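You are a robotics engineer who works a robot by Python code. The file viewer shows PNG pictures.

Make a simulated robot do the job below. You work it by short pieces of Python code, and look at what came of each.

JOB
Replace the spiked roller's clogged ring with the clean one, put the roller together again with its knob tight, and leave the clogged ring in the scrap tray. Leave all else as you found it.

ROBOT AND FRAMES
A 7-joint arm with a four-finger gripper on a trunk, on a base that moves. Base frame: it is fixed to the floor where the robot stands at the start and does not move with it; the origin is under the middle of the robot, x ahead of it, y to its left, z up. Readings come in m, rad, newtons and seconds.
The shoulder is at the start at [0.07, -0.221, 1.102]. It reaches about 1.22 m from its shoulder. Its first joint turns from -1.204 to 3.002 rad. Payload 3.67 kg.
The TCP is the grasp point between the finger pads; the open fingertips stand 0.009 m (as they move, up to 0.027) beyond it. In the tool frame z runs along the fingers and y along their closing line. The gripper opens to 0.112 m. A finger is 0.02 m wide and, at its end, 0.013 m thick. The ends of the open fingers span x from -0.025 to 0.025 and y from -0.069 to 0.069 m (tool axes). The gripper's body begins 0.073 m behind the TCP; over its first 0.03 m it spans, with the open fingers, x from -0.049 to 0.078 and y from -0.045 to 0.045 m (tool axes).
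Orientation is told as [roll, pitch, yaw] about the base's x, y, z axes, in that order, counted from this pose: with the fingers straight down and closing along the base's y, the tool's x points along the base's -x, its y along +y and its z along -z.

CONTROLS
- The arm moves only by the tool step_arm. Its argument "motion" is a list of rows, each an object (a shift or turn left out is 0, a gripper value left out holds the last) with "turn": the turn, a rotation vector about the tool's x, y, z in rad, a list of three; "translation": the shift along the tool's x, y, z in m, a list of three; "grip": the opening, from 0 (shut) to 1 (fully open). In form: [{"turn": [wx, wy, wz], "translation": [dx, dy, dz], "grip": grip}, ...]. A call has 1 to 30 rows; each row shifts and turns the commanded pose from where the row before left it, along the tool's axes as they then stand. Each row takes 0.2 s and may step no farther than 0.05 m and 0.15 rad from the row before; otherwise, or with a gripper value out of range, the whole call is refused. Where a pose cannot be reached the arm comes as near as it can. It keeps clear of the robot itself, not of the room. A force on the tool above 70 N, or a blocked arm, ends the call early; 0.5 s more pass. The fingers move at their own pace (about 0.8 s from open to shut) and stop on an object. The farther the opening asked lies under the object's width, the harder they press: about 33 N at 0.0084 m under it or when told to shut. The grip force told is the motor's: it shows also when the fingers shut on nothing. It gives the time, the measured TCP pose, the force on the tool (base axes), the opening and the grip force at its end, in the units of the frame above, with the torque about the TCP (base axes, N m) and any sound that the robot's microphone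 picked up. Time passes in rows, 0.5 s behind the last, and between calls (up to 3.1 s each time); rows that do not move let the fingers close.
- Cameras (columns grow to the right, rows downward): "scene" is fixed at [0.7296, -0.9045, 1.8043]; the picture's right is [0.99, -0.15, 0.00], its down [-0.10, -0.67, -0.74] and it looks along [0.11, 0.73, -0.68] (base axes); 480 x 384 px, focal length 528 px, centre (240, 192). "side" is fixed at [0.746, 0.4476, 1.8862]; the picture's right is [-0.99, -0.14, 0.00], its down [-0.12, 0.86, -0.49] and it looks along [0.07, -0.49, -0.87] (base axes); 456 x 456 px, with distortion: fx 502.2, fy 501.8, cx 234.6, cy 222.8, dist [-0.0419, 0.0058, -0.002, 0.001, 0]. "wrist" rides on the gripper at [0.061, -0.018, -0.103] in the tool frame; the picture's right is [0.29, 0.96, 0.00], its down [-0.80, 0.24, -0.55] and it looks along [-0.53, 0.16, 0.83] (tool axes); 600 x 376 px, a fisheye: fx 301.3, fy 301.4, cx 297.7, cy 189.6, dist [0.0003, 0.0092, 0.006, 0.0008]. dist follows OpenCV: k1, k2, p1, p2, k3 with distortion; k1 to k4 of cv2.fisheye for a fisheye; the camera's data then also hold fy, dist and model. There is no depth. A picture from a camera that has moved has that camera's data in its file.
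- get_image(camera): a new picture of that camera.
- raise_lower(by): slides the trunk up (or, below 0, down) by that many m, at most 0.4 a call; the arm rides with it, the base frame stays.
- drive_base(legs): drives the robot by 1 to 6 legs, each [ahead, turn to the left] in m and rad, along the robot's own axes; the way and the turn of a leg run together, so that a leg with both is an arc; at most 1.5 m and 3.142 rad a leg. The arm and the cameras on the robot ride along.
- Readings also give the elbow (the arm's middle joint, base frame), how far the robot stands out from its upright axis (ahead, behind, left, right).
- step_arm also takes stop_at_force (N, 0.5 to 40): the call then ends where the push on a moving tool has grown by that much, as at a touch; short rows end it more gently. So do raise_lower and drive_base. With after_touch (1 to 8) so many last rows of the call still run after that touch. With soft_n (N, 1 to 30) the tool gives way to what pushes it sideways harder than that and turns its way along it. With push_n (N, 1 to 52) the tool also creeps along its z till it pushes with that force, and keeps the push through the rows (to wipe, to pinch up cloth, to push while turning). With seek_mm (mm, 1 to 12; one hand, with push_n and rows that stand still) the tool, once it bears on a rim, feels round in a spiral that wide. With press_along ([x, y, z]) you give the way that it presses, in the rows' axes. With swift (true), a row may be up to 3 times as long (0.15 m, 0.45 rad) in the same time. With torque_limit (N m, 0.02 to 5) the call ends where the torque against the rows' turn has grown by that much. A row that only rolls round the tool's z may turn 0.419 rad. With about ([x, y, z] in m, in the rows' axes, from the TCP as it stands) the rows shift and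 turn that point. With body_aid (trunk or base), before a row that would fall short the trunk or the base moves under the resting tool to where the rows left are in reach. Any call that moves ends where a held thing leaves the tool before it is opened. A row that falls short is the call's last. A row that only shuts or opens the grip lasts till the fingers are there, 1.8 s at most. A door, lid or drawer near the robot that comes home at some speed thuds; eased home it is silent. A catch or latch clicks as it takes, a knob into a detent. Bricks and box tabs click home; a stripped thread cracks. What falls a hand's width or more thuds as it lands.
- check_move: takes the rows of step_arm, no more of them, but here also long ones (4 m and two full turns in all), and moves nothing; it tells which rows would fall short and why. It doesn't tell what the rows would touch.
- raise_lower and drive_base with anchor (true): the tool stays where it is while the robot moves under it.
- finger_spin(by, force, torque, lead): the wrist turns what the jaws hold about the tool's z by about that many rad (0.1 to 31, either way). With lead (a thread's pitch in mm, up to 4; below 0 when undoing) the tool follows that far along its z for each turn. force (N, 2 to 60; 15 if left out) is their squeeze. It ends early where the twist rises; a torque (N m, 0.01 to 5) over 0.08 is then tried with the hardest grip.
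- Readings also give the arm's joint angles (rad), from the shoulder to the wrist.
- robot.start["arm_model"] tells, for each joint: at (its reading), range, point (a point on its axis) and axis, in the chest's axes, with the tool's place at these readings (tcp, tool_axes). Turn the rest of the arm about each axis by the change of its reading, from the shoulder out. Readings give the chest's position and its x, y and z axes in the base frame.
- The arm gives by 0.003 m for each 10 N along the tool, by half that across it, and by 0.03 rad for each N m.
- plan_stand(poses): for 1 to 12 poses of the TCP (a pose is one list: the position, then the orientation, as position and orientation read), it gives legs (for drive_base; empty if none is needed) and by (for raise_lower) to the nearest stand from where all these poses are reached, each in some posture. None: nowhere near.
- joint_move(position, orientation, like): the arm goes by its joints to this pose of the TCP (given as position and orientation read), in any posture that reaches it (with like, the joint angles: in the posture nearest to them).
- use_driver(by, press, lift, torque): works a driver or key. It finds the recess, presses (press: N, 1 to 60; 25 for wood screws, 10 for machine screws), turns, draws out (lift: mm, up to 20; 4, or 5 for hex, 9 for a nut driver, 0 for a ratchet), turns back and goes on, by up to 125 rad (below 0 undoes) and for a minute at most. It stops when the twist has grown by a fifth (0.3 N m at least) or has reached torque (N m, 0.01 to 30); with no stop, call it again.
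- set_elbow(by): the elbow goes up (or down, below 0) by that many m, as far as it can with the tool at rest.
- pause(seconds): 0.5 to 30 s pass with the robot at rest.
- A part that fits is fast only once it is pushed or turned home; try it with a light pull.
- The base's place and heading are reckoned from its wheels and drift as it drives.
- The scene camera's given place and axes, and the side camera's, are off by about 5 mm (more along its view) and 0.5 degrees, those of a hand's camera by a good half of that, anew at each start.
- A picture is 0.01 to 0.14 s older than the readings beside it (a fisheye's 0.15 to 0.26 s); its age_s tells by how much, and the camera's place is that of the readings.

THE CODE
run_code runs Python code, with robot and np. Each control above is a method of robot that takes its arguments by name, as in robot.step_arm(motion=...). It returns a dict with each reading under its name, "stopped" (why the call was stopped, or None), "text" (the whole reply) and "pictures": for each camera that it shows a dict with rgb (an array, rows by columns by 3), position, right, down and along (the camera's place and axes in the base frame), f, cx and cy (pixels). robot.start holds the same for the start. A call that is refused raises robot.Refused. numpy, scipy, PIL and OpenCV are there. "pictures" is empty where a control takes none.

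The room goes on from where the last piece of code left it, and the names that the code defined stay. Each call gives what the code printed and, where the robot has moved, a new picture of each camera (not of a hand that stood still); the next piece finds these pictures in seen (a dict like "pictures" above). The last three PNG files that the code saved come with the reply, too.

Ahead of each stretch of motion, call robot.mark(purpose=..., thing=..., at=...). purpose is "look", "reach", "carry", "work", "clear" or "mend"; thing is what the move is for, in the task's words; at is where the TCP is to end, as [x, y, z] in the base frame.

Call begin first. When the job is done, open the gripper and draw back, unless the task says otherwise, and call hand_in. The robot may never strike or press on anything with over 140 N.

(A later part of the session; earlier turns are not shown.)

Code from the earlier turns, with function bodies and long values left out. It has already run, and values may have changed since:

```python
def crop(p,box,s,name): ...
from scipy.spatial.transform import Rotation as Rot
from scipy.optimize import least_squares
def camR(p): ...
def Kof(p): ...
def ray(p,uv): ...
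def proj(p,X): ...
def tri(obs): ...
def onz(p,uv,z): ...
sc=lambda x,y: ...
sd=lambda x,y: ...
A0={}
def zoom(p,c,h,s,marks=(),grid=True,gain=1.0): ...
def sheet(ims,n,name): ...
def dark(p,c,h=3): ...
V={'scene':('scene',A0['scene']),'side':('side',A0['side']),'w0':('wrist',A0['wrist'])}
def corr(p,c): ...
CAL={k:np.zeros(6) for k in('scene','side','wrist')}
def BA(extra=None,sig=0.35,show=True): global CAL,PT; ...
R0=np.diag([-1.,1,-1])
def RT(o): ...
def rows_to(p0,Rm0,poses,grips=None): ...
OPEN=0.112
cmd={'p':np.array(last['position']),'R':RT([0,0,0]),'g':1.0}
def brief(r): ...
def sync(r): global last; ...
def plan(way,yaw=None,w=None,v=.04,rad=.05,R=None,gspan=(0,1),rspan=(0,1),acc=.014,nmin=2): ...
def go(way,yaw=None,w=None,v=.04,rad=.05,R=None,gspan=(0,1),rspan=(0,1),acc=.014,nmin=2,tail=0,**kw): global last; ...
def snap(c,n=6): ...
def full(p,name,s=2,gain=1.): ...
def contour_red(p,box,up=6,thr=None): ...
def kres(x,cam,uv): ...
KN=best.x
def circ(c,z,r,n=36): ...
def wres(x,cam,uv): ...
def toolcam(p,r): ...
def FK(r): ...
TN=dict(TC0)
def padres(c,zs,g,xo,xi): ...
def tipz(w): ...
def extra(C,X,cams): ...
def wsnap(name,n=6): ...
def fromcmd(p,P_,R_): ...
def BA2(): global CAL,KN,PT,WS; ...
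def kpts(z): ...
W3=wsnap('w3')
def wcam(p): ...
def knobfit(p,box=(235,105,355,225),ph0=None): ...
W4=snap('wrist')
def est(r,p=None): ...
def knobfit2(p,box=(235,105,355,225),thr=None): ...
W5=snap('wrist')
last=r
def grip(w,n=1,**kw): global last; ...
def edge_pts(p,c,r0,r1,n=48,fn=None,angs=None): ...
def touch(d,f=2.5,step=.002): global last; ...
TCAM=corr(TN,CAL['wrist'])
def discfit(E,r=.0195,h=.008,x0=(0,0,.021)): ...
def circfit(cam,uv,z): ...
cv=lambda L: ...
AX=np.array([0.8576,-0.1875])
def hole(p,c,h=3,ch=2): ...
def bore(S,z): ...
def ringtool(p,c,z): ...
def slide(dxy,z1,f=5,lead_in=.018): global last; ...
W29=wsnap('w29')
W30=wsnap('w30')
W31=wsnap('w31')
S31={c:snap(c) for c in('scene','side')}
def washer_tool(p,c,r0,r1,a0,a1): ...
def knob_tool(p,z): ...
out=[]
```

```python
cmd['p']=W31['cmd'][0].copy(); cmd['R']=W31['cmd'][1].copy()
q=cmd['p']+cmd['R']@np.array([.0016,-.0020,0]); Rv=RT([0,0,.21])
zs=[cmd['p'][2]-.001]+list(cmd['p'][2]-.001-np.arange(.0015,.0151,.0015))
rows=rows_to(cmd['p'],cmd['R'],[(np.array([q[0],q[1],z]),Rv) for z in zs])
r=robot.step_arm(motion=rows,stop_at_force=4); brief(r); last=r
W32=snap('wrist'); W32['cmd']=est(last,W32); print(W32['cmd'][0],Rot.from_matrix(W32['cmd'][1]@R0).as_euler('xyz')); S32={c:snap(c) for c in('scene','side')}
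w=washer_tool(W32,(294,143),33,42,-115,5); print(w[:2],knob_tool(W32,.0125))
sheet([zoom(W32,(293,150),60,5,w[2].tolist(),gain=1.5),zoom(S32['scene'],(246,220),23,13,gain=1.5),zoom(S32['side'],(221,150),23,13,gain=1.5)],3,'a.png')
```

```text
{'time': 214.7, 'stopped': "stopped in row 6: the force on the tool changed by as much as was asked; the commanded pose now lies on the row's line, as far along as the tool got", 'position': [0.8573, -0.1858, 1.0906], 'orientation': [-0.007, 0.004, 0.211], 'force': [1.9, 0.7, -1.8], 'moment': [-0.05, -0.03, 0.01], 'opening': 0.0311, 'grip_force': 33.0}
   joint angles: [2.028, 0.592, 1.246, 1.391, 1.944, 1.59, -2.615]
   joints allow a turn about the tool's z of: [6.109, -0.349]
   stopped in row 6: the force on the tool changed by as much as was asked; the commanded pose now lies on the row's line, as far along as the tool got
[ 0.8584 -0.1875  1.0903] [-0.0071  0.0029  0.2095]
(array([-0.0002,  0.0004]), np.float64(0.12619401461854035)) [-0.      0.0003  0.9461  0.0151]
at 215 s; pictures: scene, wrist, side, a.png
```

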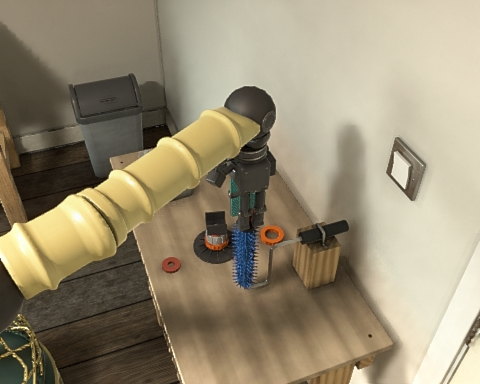

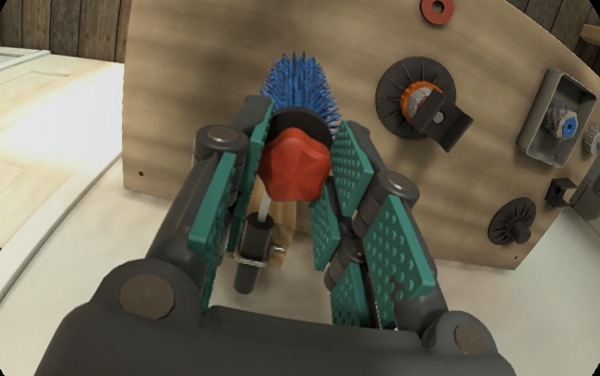

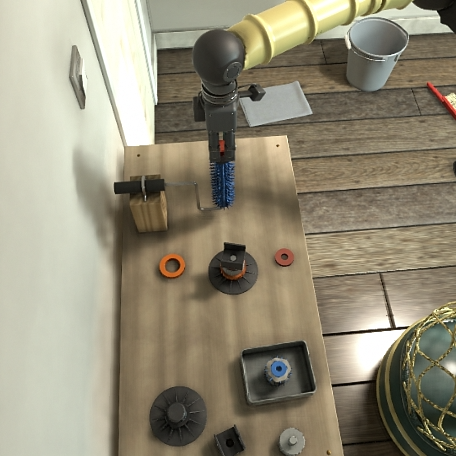

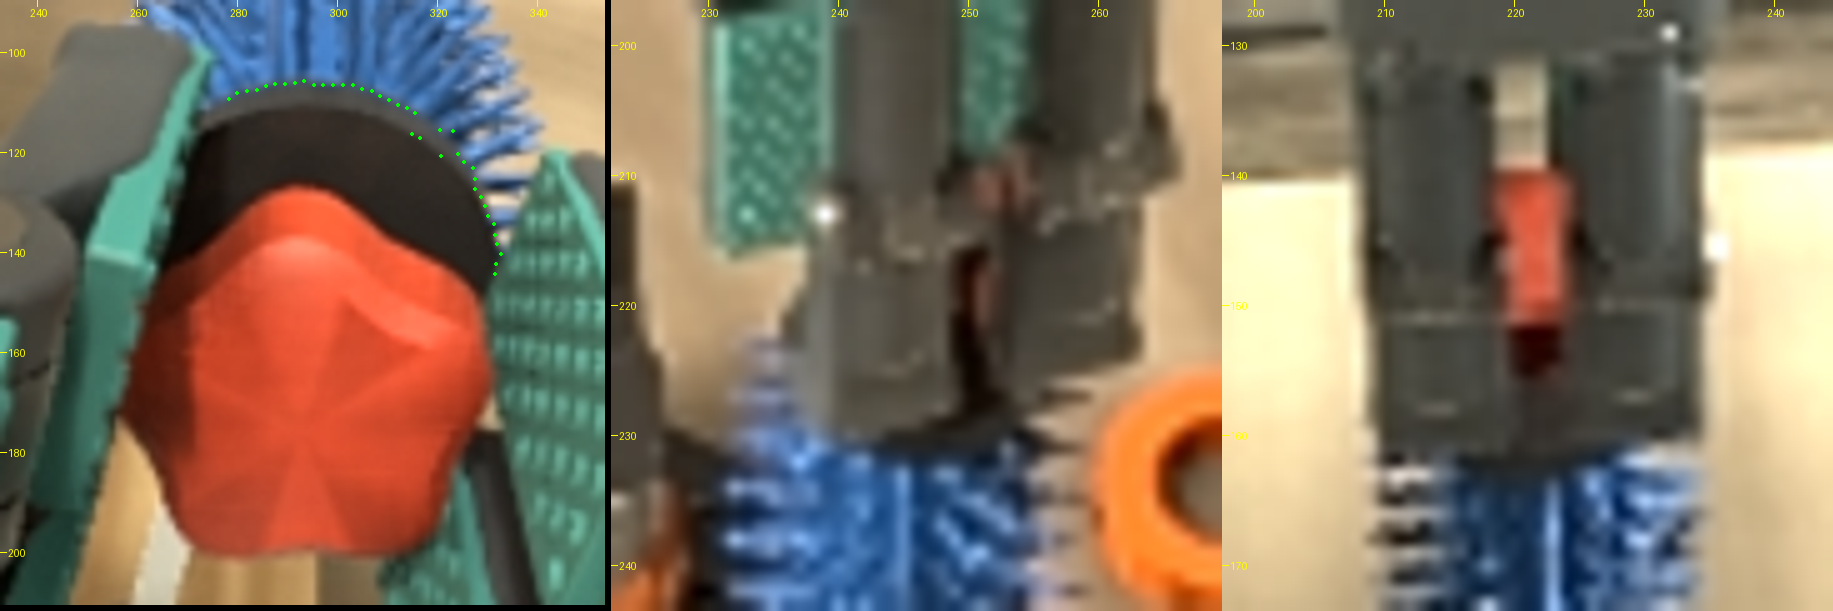

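```python
robot.mark(purpose='work',thing="the roller's knob",at=[*AX,1.085])
def roll_rows(a,step=.35,dz=0):
    n=int(np.ceil(abs(a)/step))+1; w=np.ones(n); w[0]=w[-1]=.5; w/=w.sum()
    return [{'turn':[0,0,a*x],'translation':[0,0,dz*x]} for x in w]
r=robot.step_arm(motion=roll_rows(5.9,.3),push_n=3,torque_limit=.3); brief(r); last=r
W33=snap('wrist'); W33['cmd']=est(last,W33); print(W33['cmd'][0],Rot.from_matrix(W33['cmd'][1]@R0).as_euler('xyz')); S33={c:snap(c) for c in('scene','side')}
w=washer_tool(W33,(294,143),33,42,-115,5); print(w[:2],knob_tool(W33,.0125))
sheet([zoom(W33,(293,150),60,5,w[2].tolist(),gain=1.5),zoom(S33['scene'],(246,220),23,13,gain=1.5),zoom(S33['side'],(221,150),23,13,gain=1.5)],3,'a.png')
```

```text
{'time': 219.7, 'stopped': None, 'position': [0.8578, -0.1865, 1.0886], 'orientation': [-0.004, -0.001, 0.598], 'force': [3.3, 0.2, 3.3], 'moment': [-0.03, 0.04, 0.02], 'opening': 0.0311, 'grip_force': 32.8}
   joint angles: [2.442, 0.222, 0.368, 1.393, 2.702, 1.157, 2.885]
   joints allow a turn about the tool's z of: [0.175, -6.283]
[ 0.8588 -0.1877  1.0885] [-0.0037 -0.0017  0.5962]
(array([0.0001, 0.0001]), np.float64(0.14255116801397372)) [-0.0001  0.0005  0.9464  0.0152]
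at 220 s; pictures: scene, wrist, side, a.png
```

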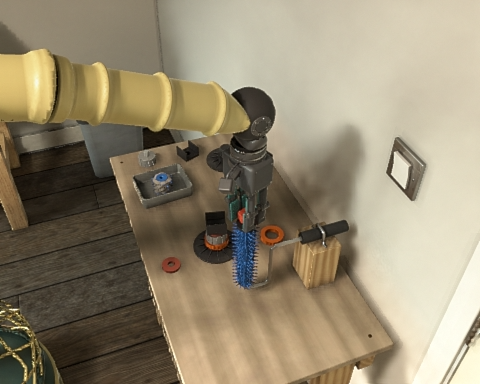

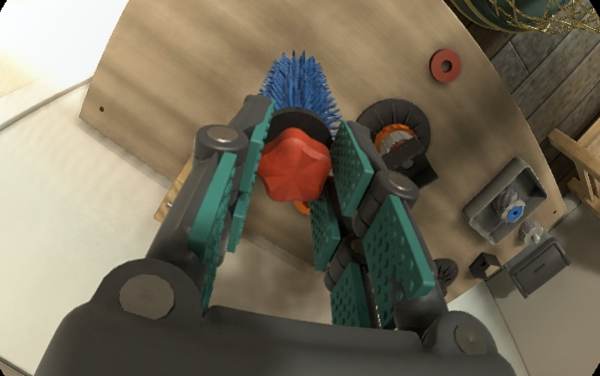

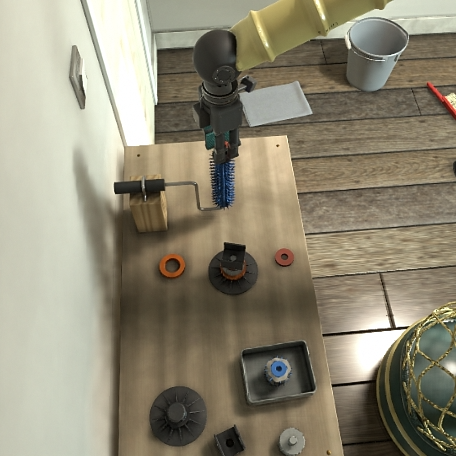

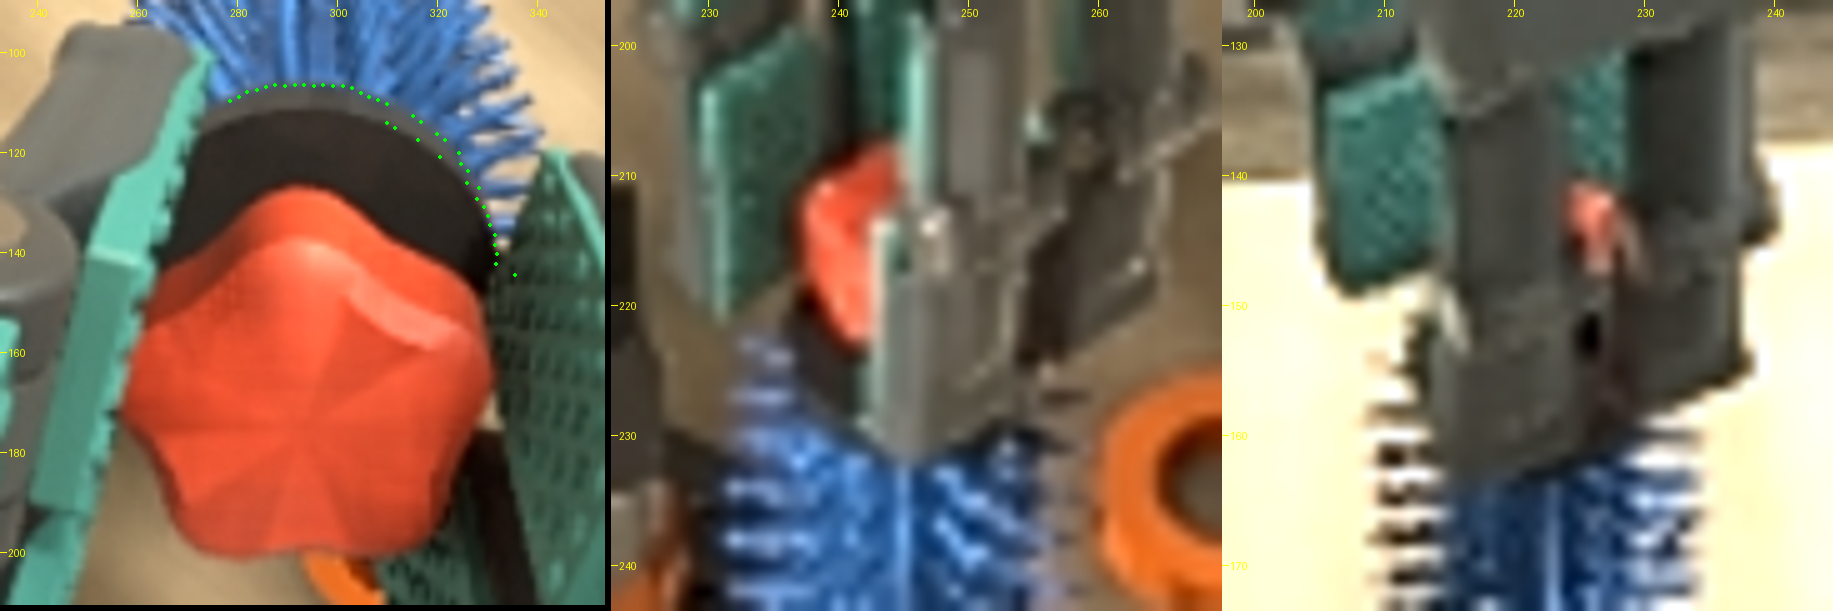

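```python
def stroke(back,fwd,w=.027,step=.4,tl=.15,pitch=.0015,shift=(0,0,0)):
    global last
    R=RT(last['orientation']); t=R.T@np.array(shift,float)
    r=robot.step_arm(motion=[{'grip':.043/OPEN}])
    rows=roll_rows(-back,.41); rows[0]['translation']=t.tolist()
    r=robot.step_arm(motion=rows+[{'grip':w/OPEN}]); last=r
    print('gripped',r['stopped'],r['position'],r['orientation'],r['opening'],r['grip_force'],r['force'],r['moment'])
    if r['stopped']: return r
    r=robot.step_arm(motion=roll_rows(fwd,step,pitch*fwd/2/np.pi),torque_limit=tl); last=r; brief(r); return r
LOBE=2*np.pi/5
r=stroke(4*LOBE,3.5*LOBE,shift=(.0004,0,.0005))
W34=snap('wrist'); zoom(W34,(293,150),60,5,gain=1.5).save('a.png')
```

```text
gripped None [0.8575, -0.1863, 1.0878] [0.0, -0.008, -0.66] 0.0311 11.1 [0.1, 0.4, 1.1] [0.03, -0.03, 0.02]
{'time': 227.5, 'stopped': None, 'position': [0.8567, -0.1869, 1.0861], 'orientation': [-0.004, -0.002, 1.219], 'force': [3.4, -1.6, 0.2], 'moment': [-0.03, 0.0, 0.0], 'opening': 0.0311, 'grip_force': 10.8}
   joint angles: [2.395, 0.321, 0.517, 1.401, 2.527, 1.204, 2.375]
   joints allow a turn about the tool's z of: [0.698, -5.585]
at 227 s; pictures: scene, wrist, side, a.png
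```

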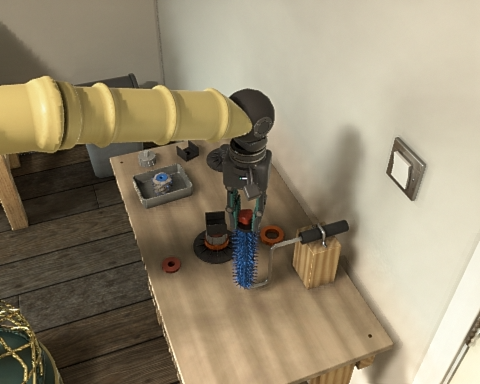

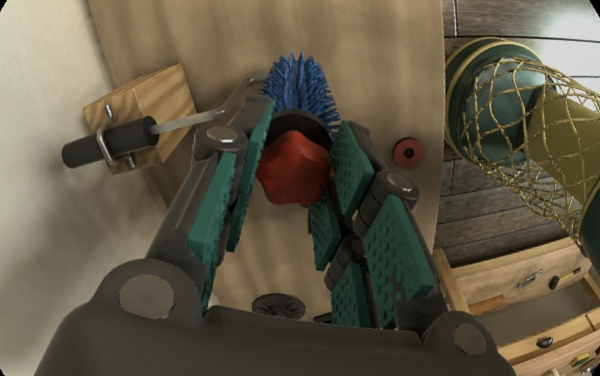

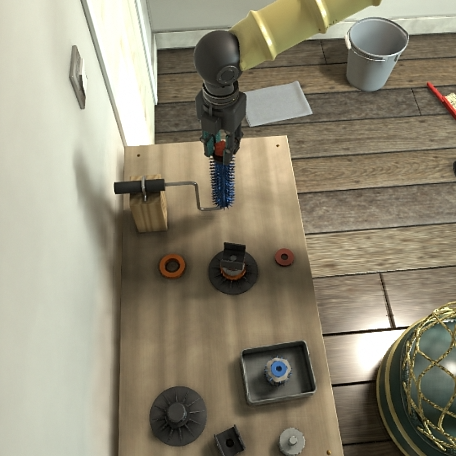

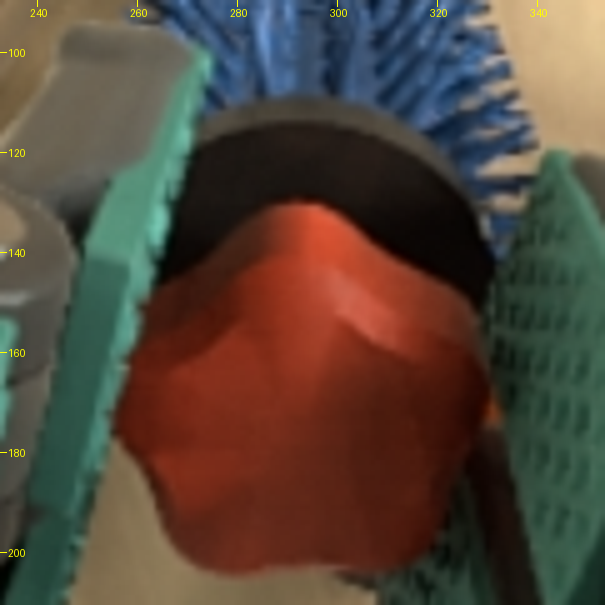

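```python
r=stroke(4*LOBE,4*LOBE,shift=(.0005,-.0002,.0015))
if not r['stopped'] and abs(r['moment'][2])<.08: r=stroke(4*LOBE,4*LOBE,step=.3,tl=.12)
W35=snap('wrist'); W35['cmd']=est(last,W35); print(W35['cmd'][0]); S35={c:snap(c) for c in('scene','side')}
sheet([zoom(W35,(293,150),60,5,gain=1.5),zoom(S35['scene'],(246,220),23,13,gain=1.5),zoom(A0['scene'],(246,220),23,13,gain=1.2)],3,'a.png')
```

```text
gripped None [0.8566, -0.1877, 1.0881] [0.0, -0.001, -0.033] 0.0311 13.0 [-0.2, 1.8, 1.2] [0.02, 0.01, -0.02]
{'time': 235.6, 'stopped': None, 'position': [0.8579, -0.1861, 1.0882], 'orientation': [-0.004, -0.002, 1.219], 'force': [-1.1, 1.8, 0.5], 'moment': [0.0, 0.03, 0.02], 'opening': 0.0311, 'grip_force': 12.5}
   joint angles: [2.393, 0.323, 0.52, 1.396, 2.527, 1.215, 2.375]
   joints allow a turn about the tool's z of: [0.698, -5.585]
gripped None [0.8565, -0.1877, 1.087] [0.0, 0.0, -0.034] 0.031 12.7 [-1.8, 1.4, 0.6] [0.01, -0.01, 0.02]
{'time': 244.3, 'stopped': None, 'position': [0.8575, -0.1879, 1.0849], 'orientation': [-0.005, 0.001, 1.217], 'force': [-0.1, 1.9, 0.9], 'moment': [0.09, 0.01, -0.05], 'opening': 0.031, 'grip_force': 13.0}
   joint angles: [2.384, 0.333, 0.539, 1.4, 2.501, 1.216, 2.391]
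   joints allow a turn about the tool's z of: [0.698, -5.585]
[ 0.8587 -0.1881  1.0849]
at 244 s; pictures: scene, wrist, side, a.png
```

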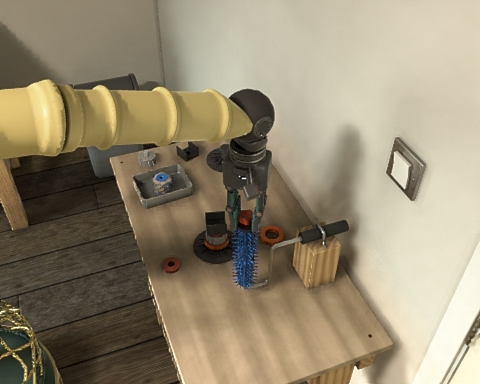

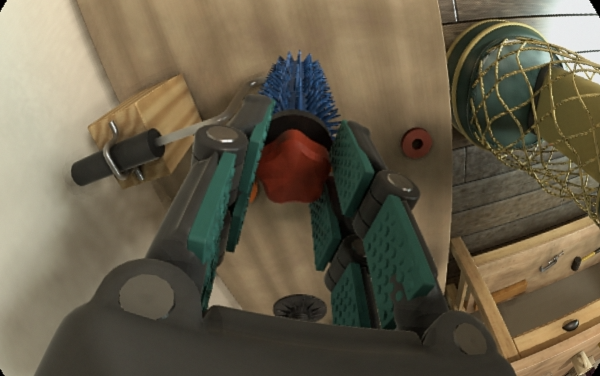

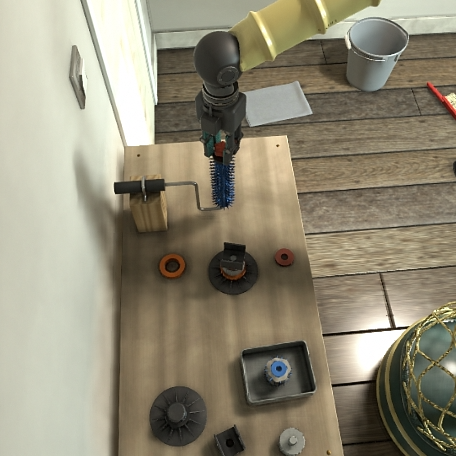

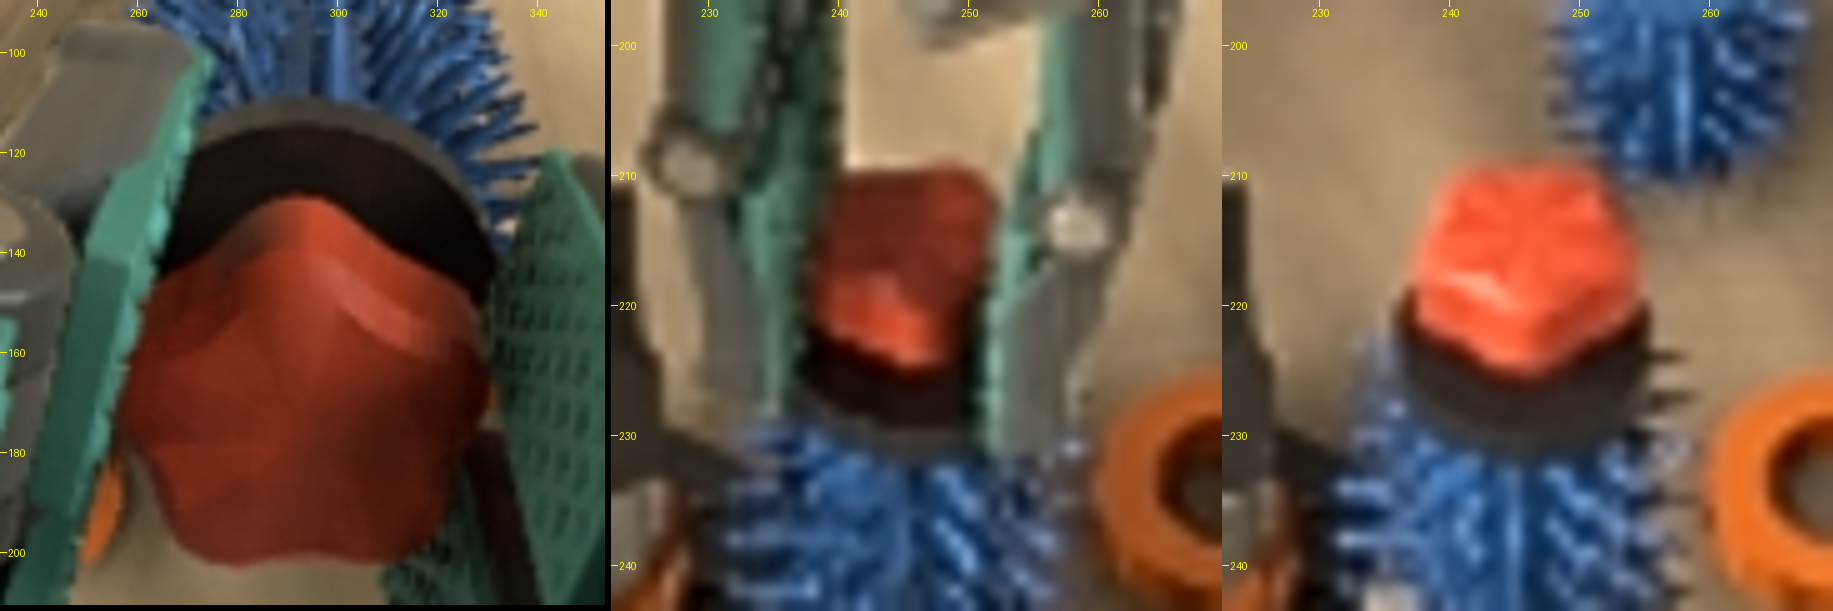

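```python
for n,p in(('34',W34),('35',W35),('seen',seen['wrist'])):
    R=camR(p).T@camR(TN); print(n,Rot.from_matrix(R@R0).as_euler('xyz'),p['position'],proj(corr(p,CAL['wrist']),PT['red']))
sheet([zoom(W34,(400,150),60,5),zoom(W35,(400,150),60,5)],2,'a.png')
sheet([zoom(S35['side'],(200,200),110,3),zoom(A0['side'],(200,200),110,3)],2,'b.png')
```

```text
34 [-0.0057 -0.0018  1.2181] [ 0.852  -0.2503  1.19  ] [416.2612 141.5866]
35 [-0.0054 -0.0001  1.2186] [ 0.8536 -0.2499  1.189 ] [417.3058 142.0684]
seen [-0.0054 -0.0001  1.2186] [ 0.8536 -0.2499  1.189 ] [417.3058 142.0684]
at 244 s; pictures: a.png, b.png
```

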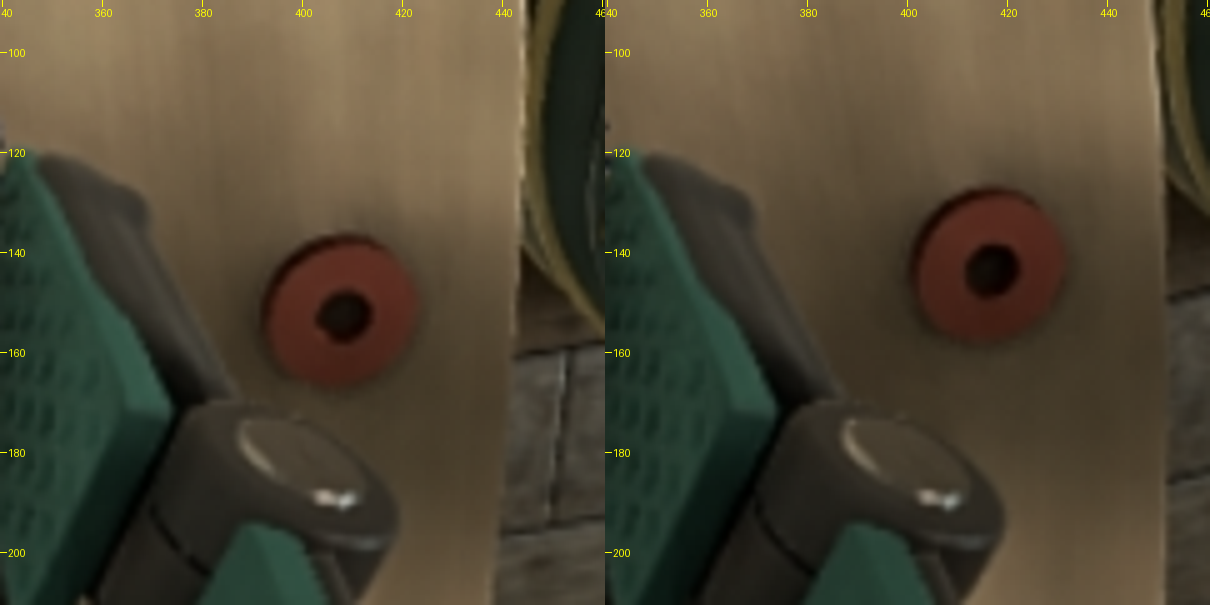

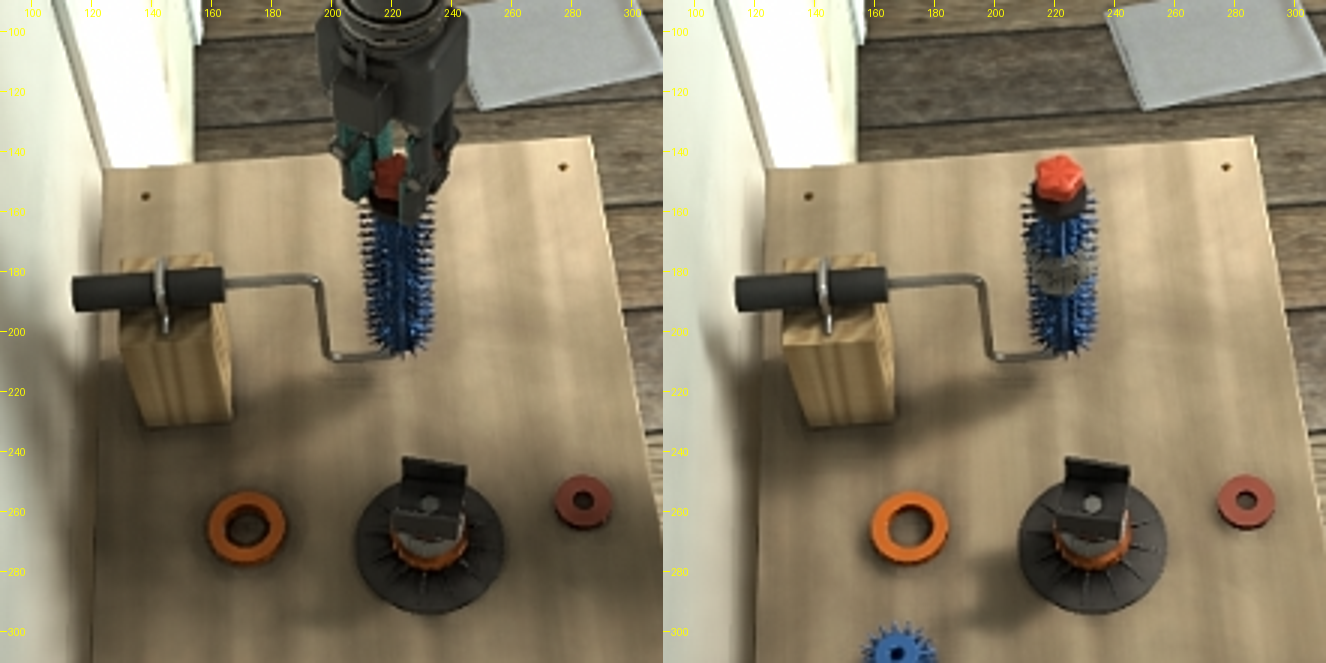

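```python
r=stroke(4*LOBE,4*LOBE,step=.2,tl=.12,shift=(0,.0003,.0005))
W36=snap('wrist'); W36['cmd']=est(last,W36); print(W36['cmd'][0]); S36={c:snap(c) for c in('scene','side')}
print(knob_tool(W36,.0115),knob_tool(W35,.0115))
sheet([zoom(W36,(293,150),60,5,gain=1.5),zoom(S36['scene'],(246,220),23,13,gain=1.5),zoom(S36['side'],(221,150),23,13,gain=1.5)],3,'a.png')
```

```text
gripped None [0.8576, -0.1877, 1.0846] [0.004, -0.003, -0.034] 0.0312 12.8 [-2.8, 2.8, 0.7] [0.05, 0.04, 0.04]
{'time': 254.7, 'stopped': 'stopped in row 26: the torque grew by the amount asked; the commanded pose is now the measured one', 'position': [0.8579, -0.1862, 1.085], 'orientation': [0.003, 0.003, 1.68], 'force': [-1.3, -3.8, -1.8], 'moment': [-0.06, 0.01, -0.08], 'opening': 0.0301, 'grip_force': 10.4}
   joint angles: [2.339, 0.391, 0.646, 1.395, 2.398, 1.272, 1.991]
   joints allow a turn about the tool's z of: [1.222, -5.236]
   stopped in row 26: the torque grew by the amount asked; the commanded pose is now the measured one
[ 0.8585 -0.1875  1.0846]
[0.0058 0.0017 0.6674 0.0075] [ 0.0004 -0.0001 -0.265   0.0137]
at 255 s; pictures: scene, wrist, side, a.png
```

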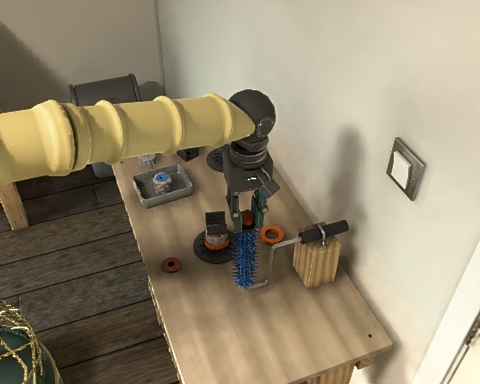

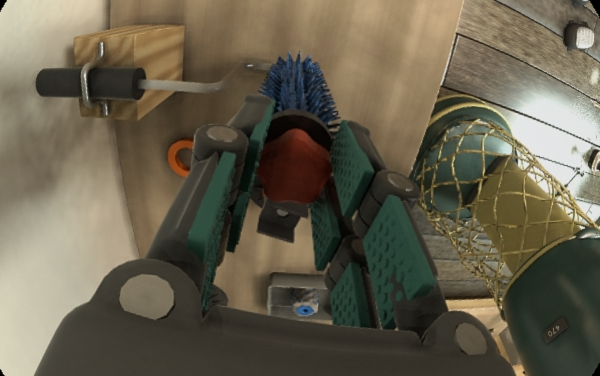

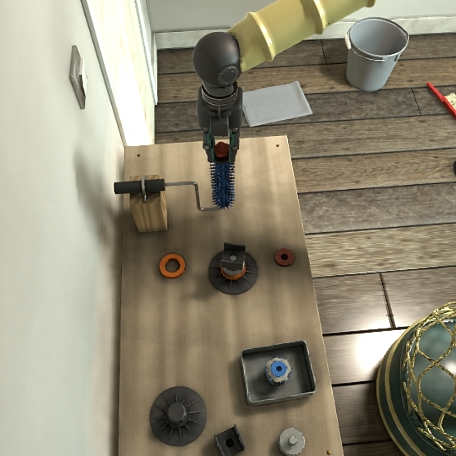

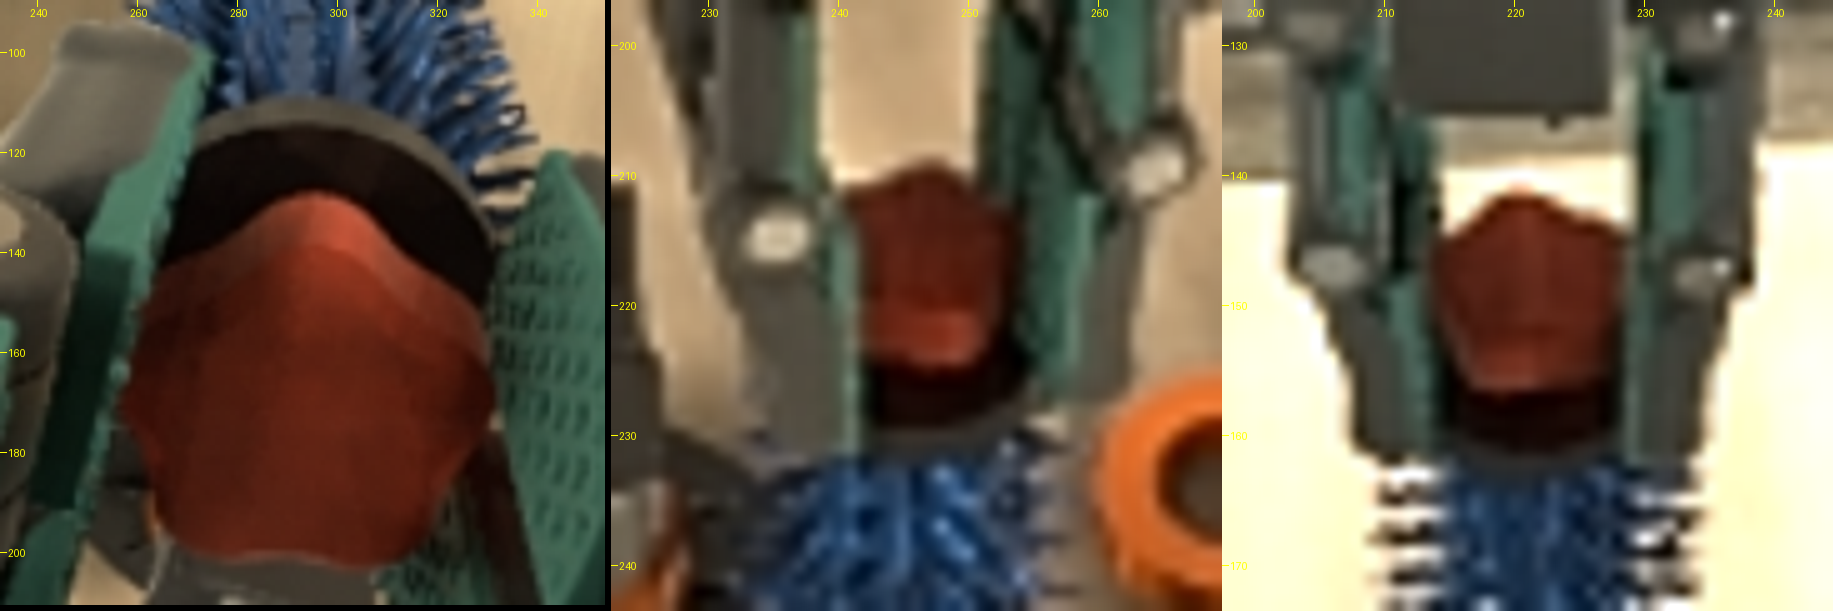

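```python
r=robot.step_arm(motion=[{'grip':0.0}]+[{'turn':[0,0,.03]}]*25,torque_limit=.5); brief(r); last=r
W37=snap('wrist'); S37={c:snap(c) for c in('scene','side')}
sheet([zoom(W37,(293,150),60,5,gain=1.5),zoom(S37['scene'],(246,220),23,13,gain=1.5),zoom(S37['side'],(221,150),23,13,gain=1.5)],3,'a.png')
```

```text
{'time': 257.5, 'stopped': 'stopped in row 7: the torque grew by the amount asked; the commanded pose is now the measured one', 'position': [0.8579, -0.1863, 1.085], 'orientation': [0.001, 0.001, 1.577], 'force': [-0.6, 2.0, 0.0], 'moment': [0.01, 0.02, 0.0], 'opening': 0.0301, 'grip_force': 29.8}
   joint angles: [2.346, 0.382, 0.628, 1.396, 2.416, 1.262, 2.082]
   joints allow a turn about the tool's z of: [1.222, -5.236]
   stopped in row 7: the torque grew by the amount asked; the commanded pose is now the measured one
at 257 s; pictures: scene, wrist, side, a.png
```

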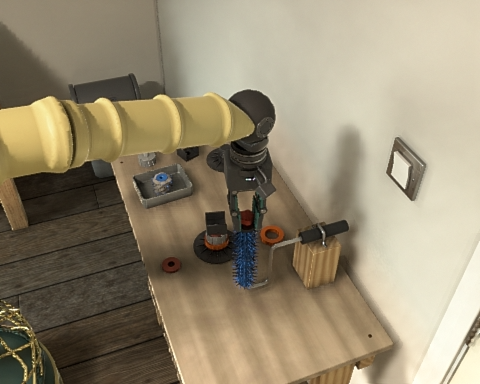

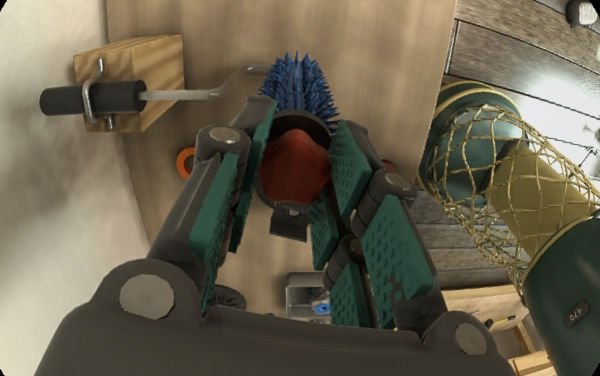

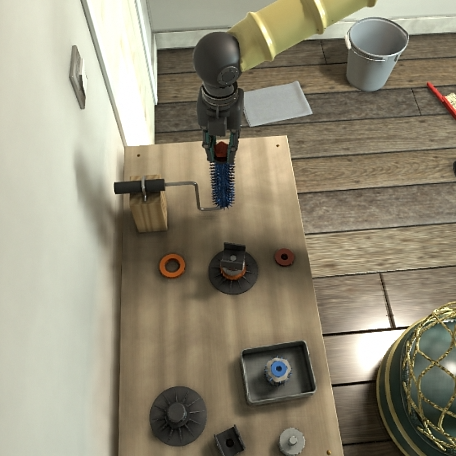

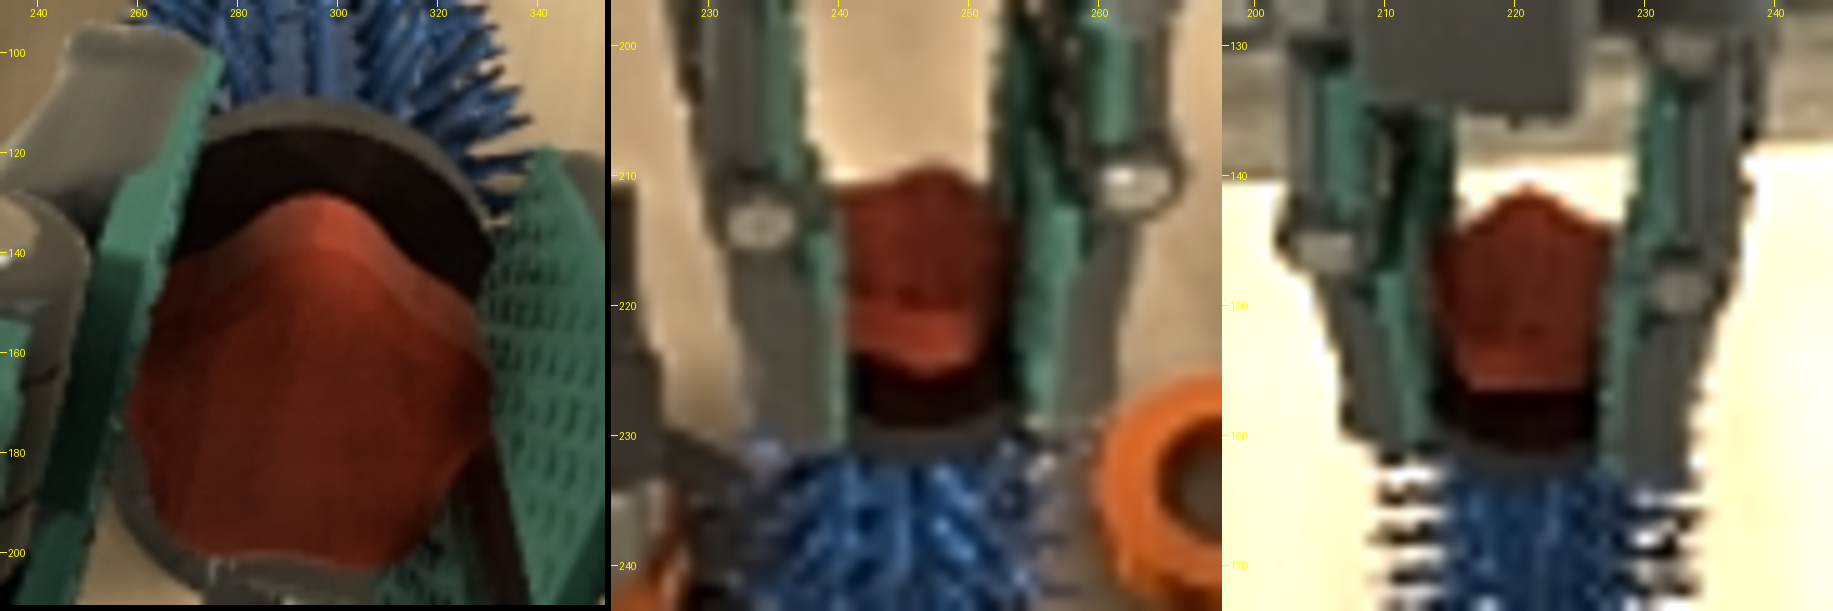

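```python
r=robot.step_arm(motion=[{'turn':[0,0,.0125]}]*4+[{'turn':[0,0,0]}]*2,torque_limit=.8); brief(r); last=r
```

```text
{'time': 258.8, 'stopped': 'stopped in row 4: the torque grew by the amount asked; the commanded pose is now the measured one', 'position': [0.8578, -0.1864, 1.085], 'orientation': [-0.001, 0.003, 1.568], 'force': [-1.9, 1.7, 0.1], 'moment': [0.0, -0.01, 0.12], 'opening': 0.0301, 'grip_force': 29.9}
   joint angles: [2.347, 0.382, 0.627, 1.396, 2.417, 1.26, 2.091]
   joints allow a turn about the tool's z of: [1.047, -5.236]
   stopped in row 4: the torque grew by the amount asked; the commanded pose is now the measured one
at 259 s; pictures: scene, wrist, side
```

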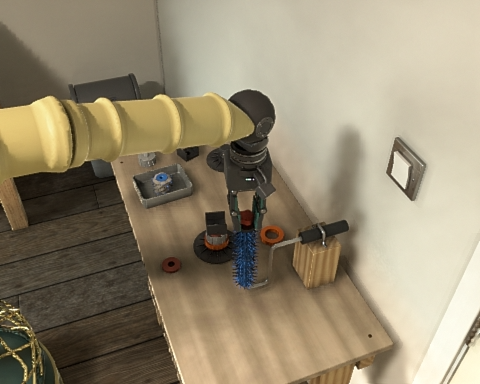

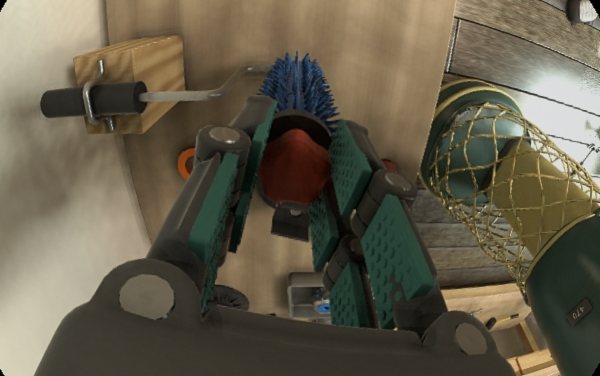

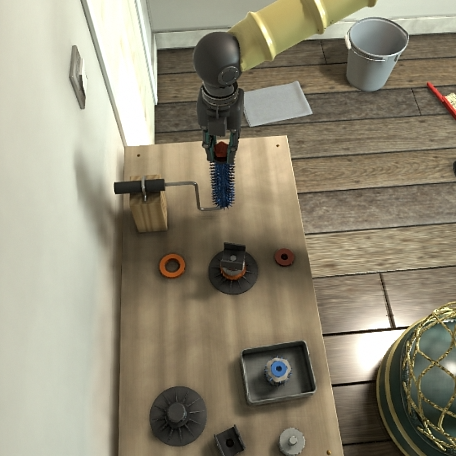

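```python
robot.mark(purpose='clear',thing="the roller's knob",at=[0.72,-0.19,1.24])
sync(last)
grip(.05)
go([(*cmd['p'][:2],1.19),(0.72,-0.19,1.24)],w=.112,v=.04,rad=.05,gspan=(.2,.9))
F={c:snap(c) for c in('scene','side','wrist')}
sheet([zoom(A0['scene'],(246,248),48,6),zoom(F['scene'],(246,248),48,6),zoom(F['side'],(221,175),48,6)],3,'a.png')
sheet([zoom(A0['side'],(225,300),160,2),zoom(F['side'],(225,300),160,2)],2,'b.png')
sheet([zoom(A0['scene'],(235,225),135,2),zoom(F['scene'],(235,225),135,2)],2,'c.png')
```

```text
{'time': 259.5, 'stopped': None, 'position': [0.8576, -0.1865, 1.0853], 'orientation': [-0.001, 0.003, 1.568], 'force': [0.2, 0.3, 0.4], 'moment': [0.01, 0.0, -0.02], 'opening': 0.0495, 'grip_force': 0.0}
   mean force: [-0.25, 0.35, 0.35]
   joint angles: [2.347, 0.382, 0.627, 1.398, 2.417, 1.26, 2.093]
   joints allow a turn about the tool's z of: [1.047, -5.236]
{'time': 261.8, 'stopped': None, 'position': [0.7193, -0.1892, 1.2391], 'orientation': [0.003, 0.004, 1.567], 'force': [-0.3, -0.2, 0.0], 'moment': [0.0, -0.03, 0.01], 'opening': 0.1106, 'grip_force': 0.1}
   joint angles: [2.634, 0.511, 0.707, 1.623, 2.436, 1.442, 2.213]
   joints allow a turn about the tool's z of: [1.047, -5.585]
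   err [-0.0007  0.0008 -0.0009] rows 9
at 262 s; pictures: scene, wrist, side, a.png, b.png, c.png
```

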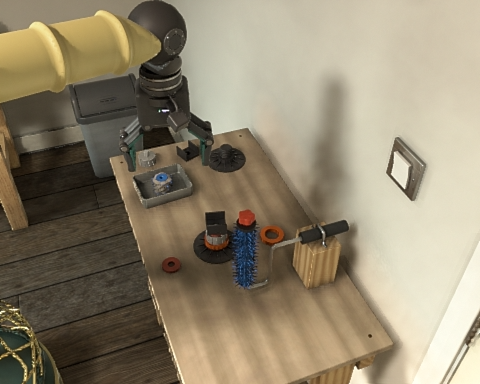

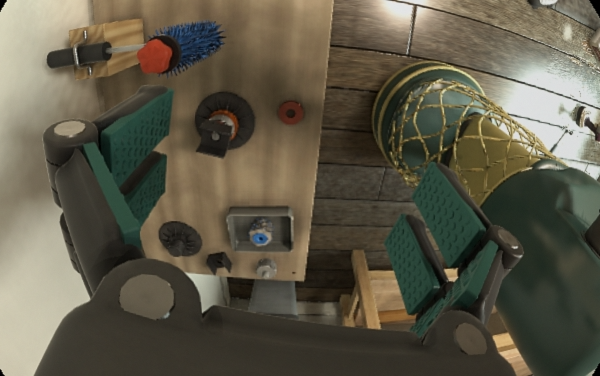

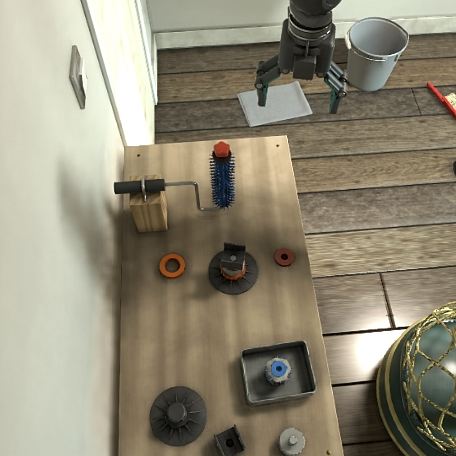

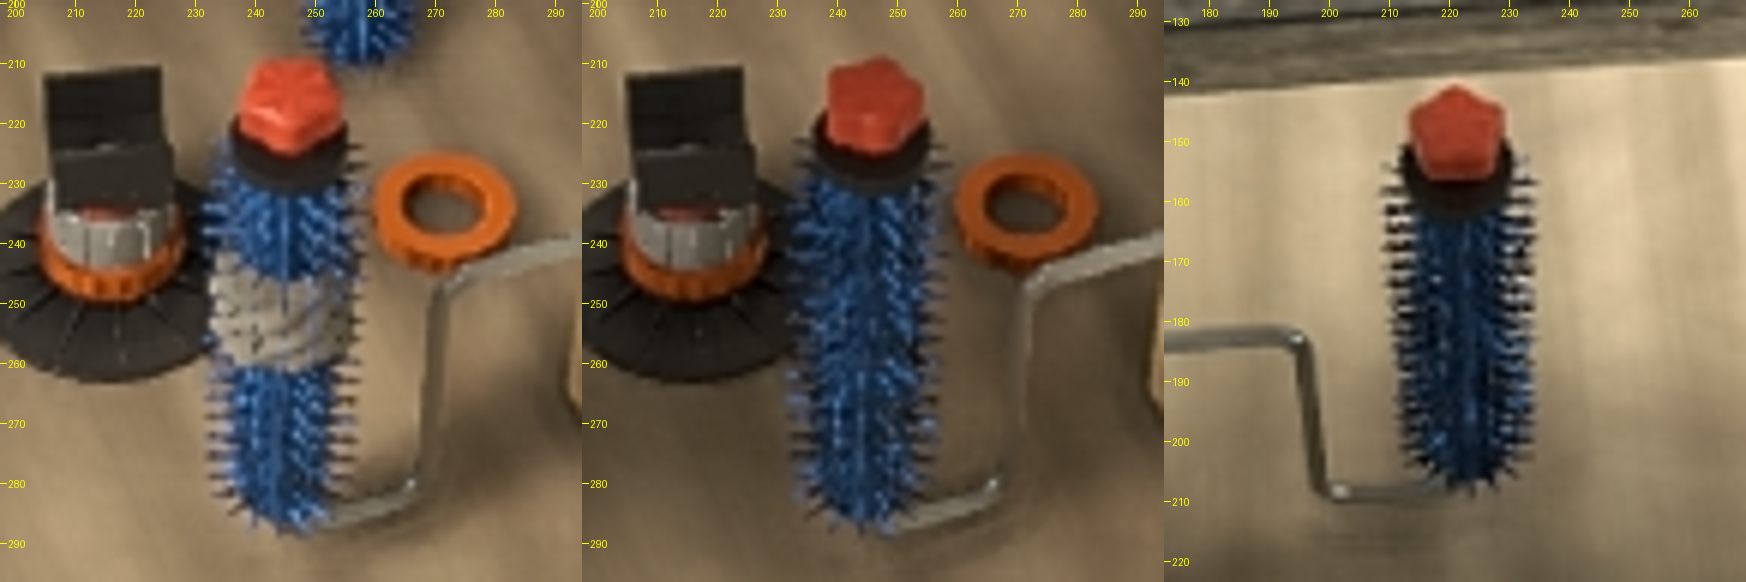

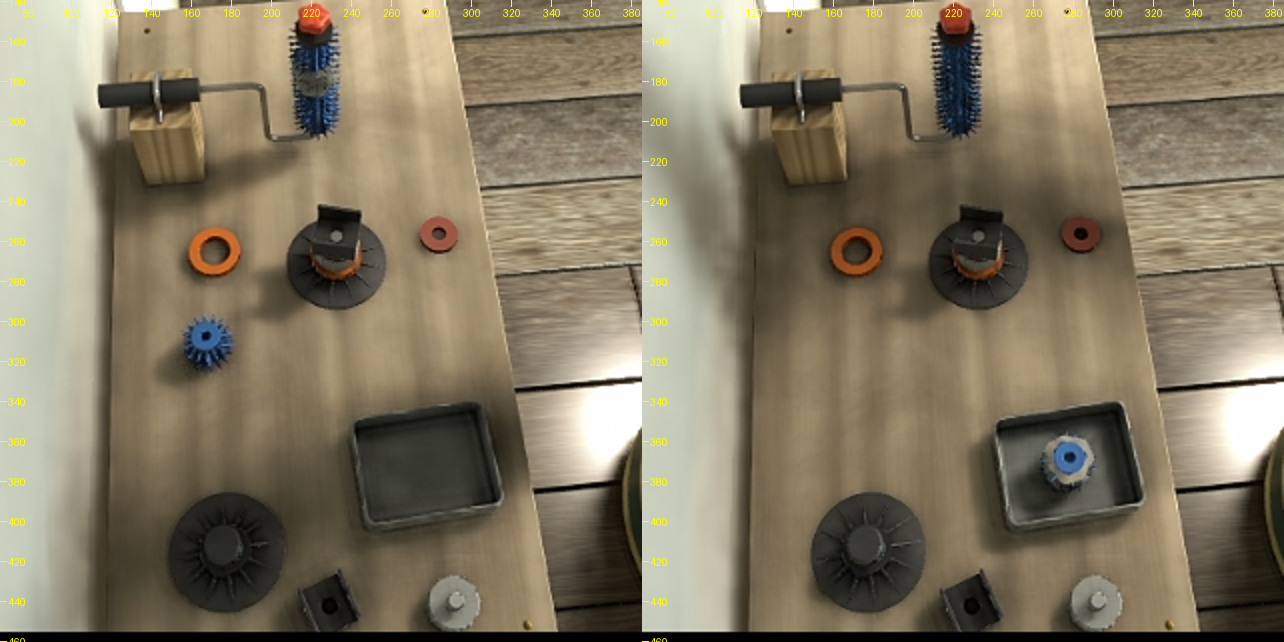

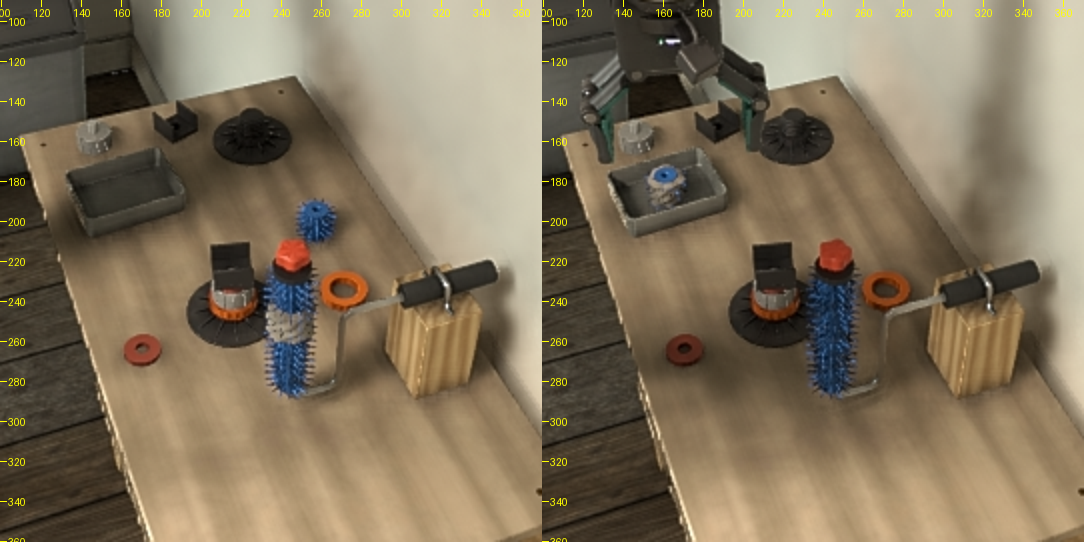

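Request:
hand_in()

```text
Handed in.
```

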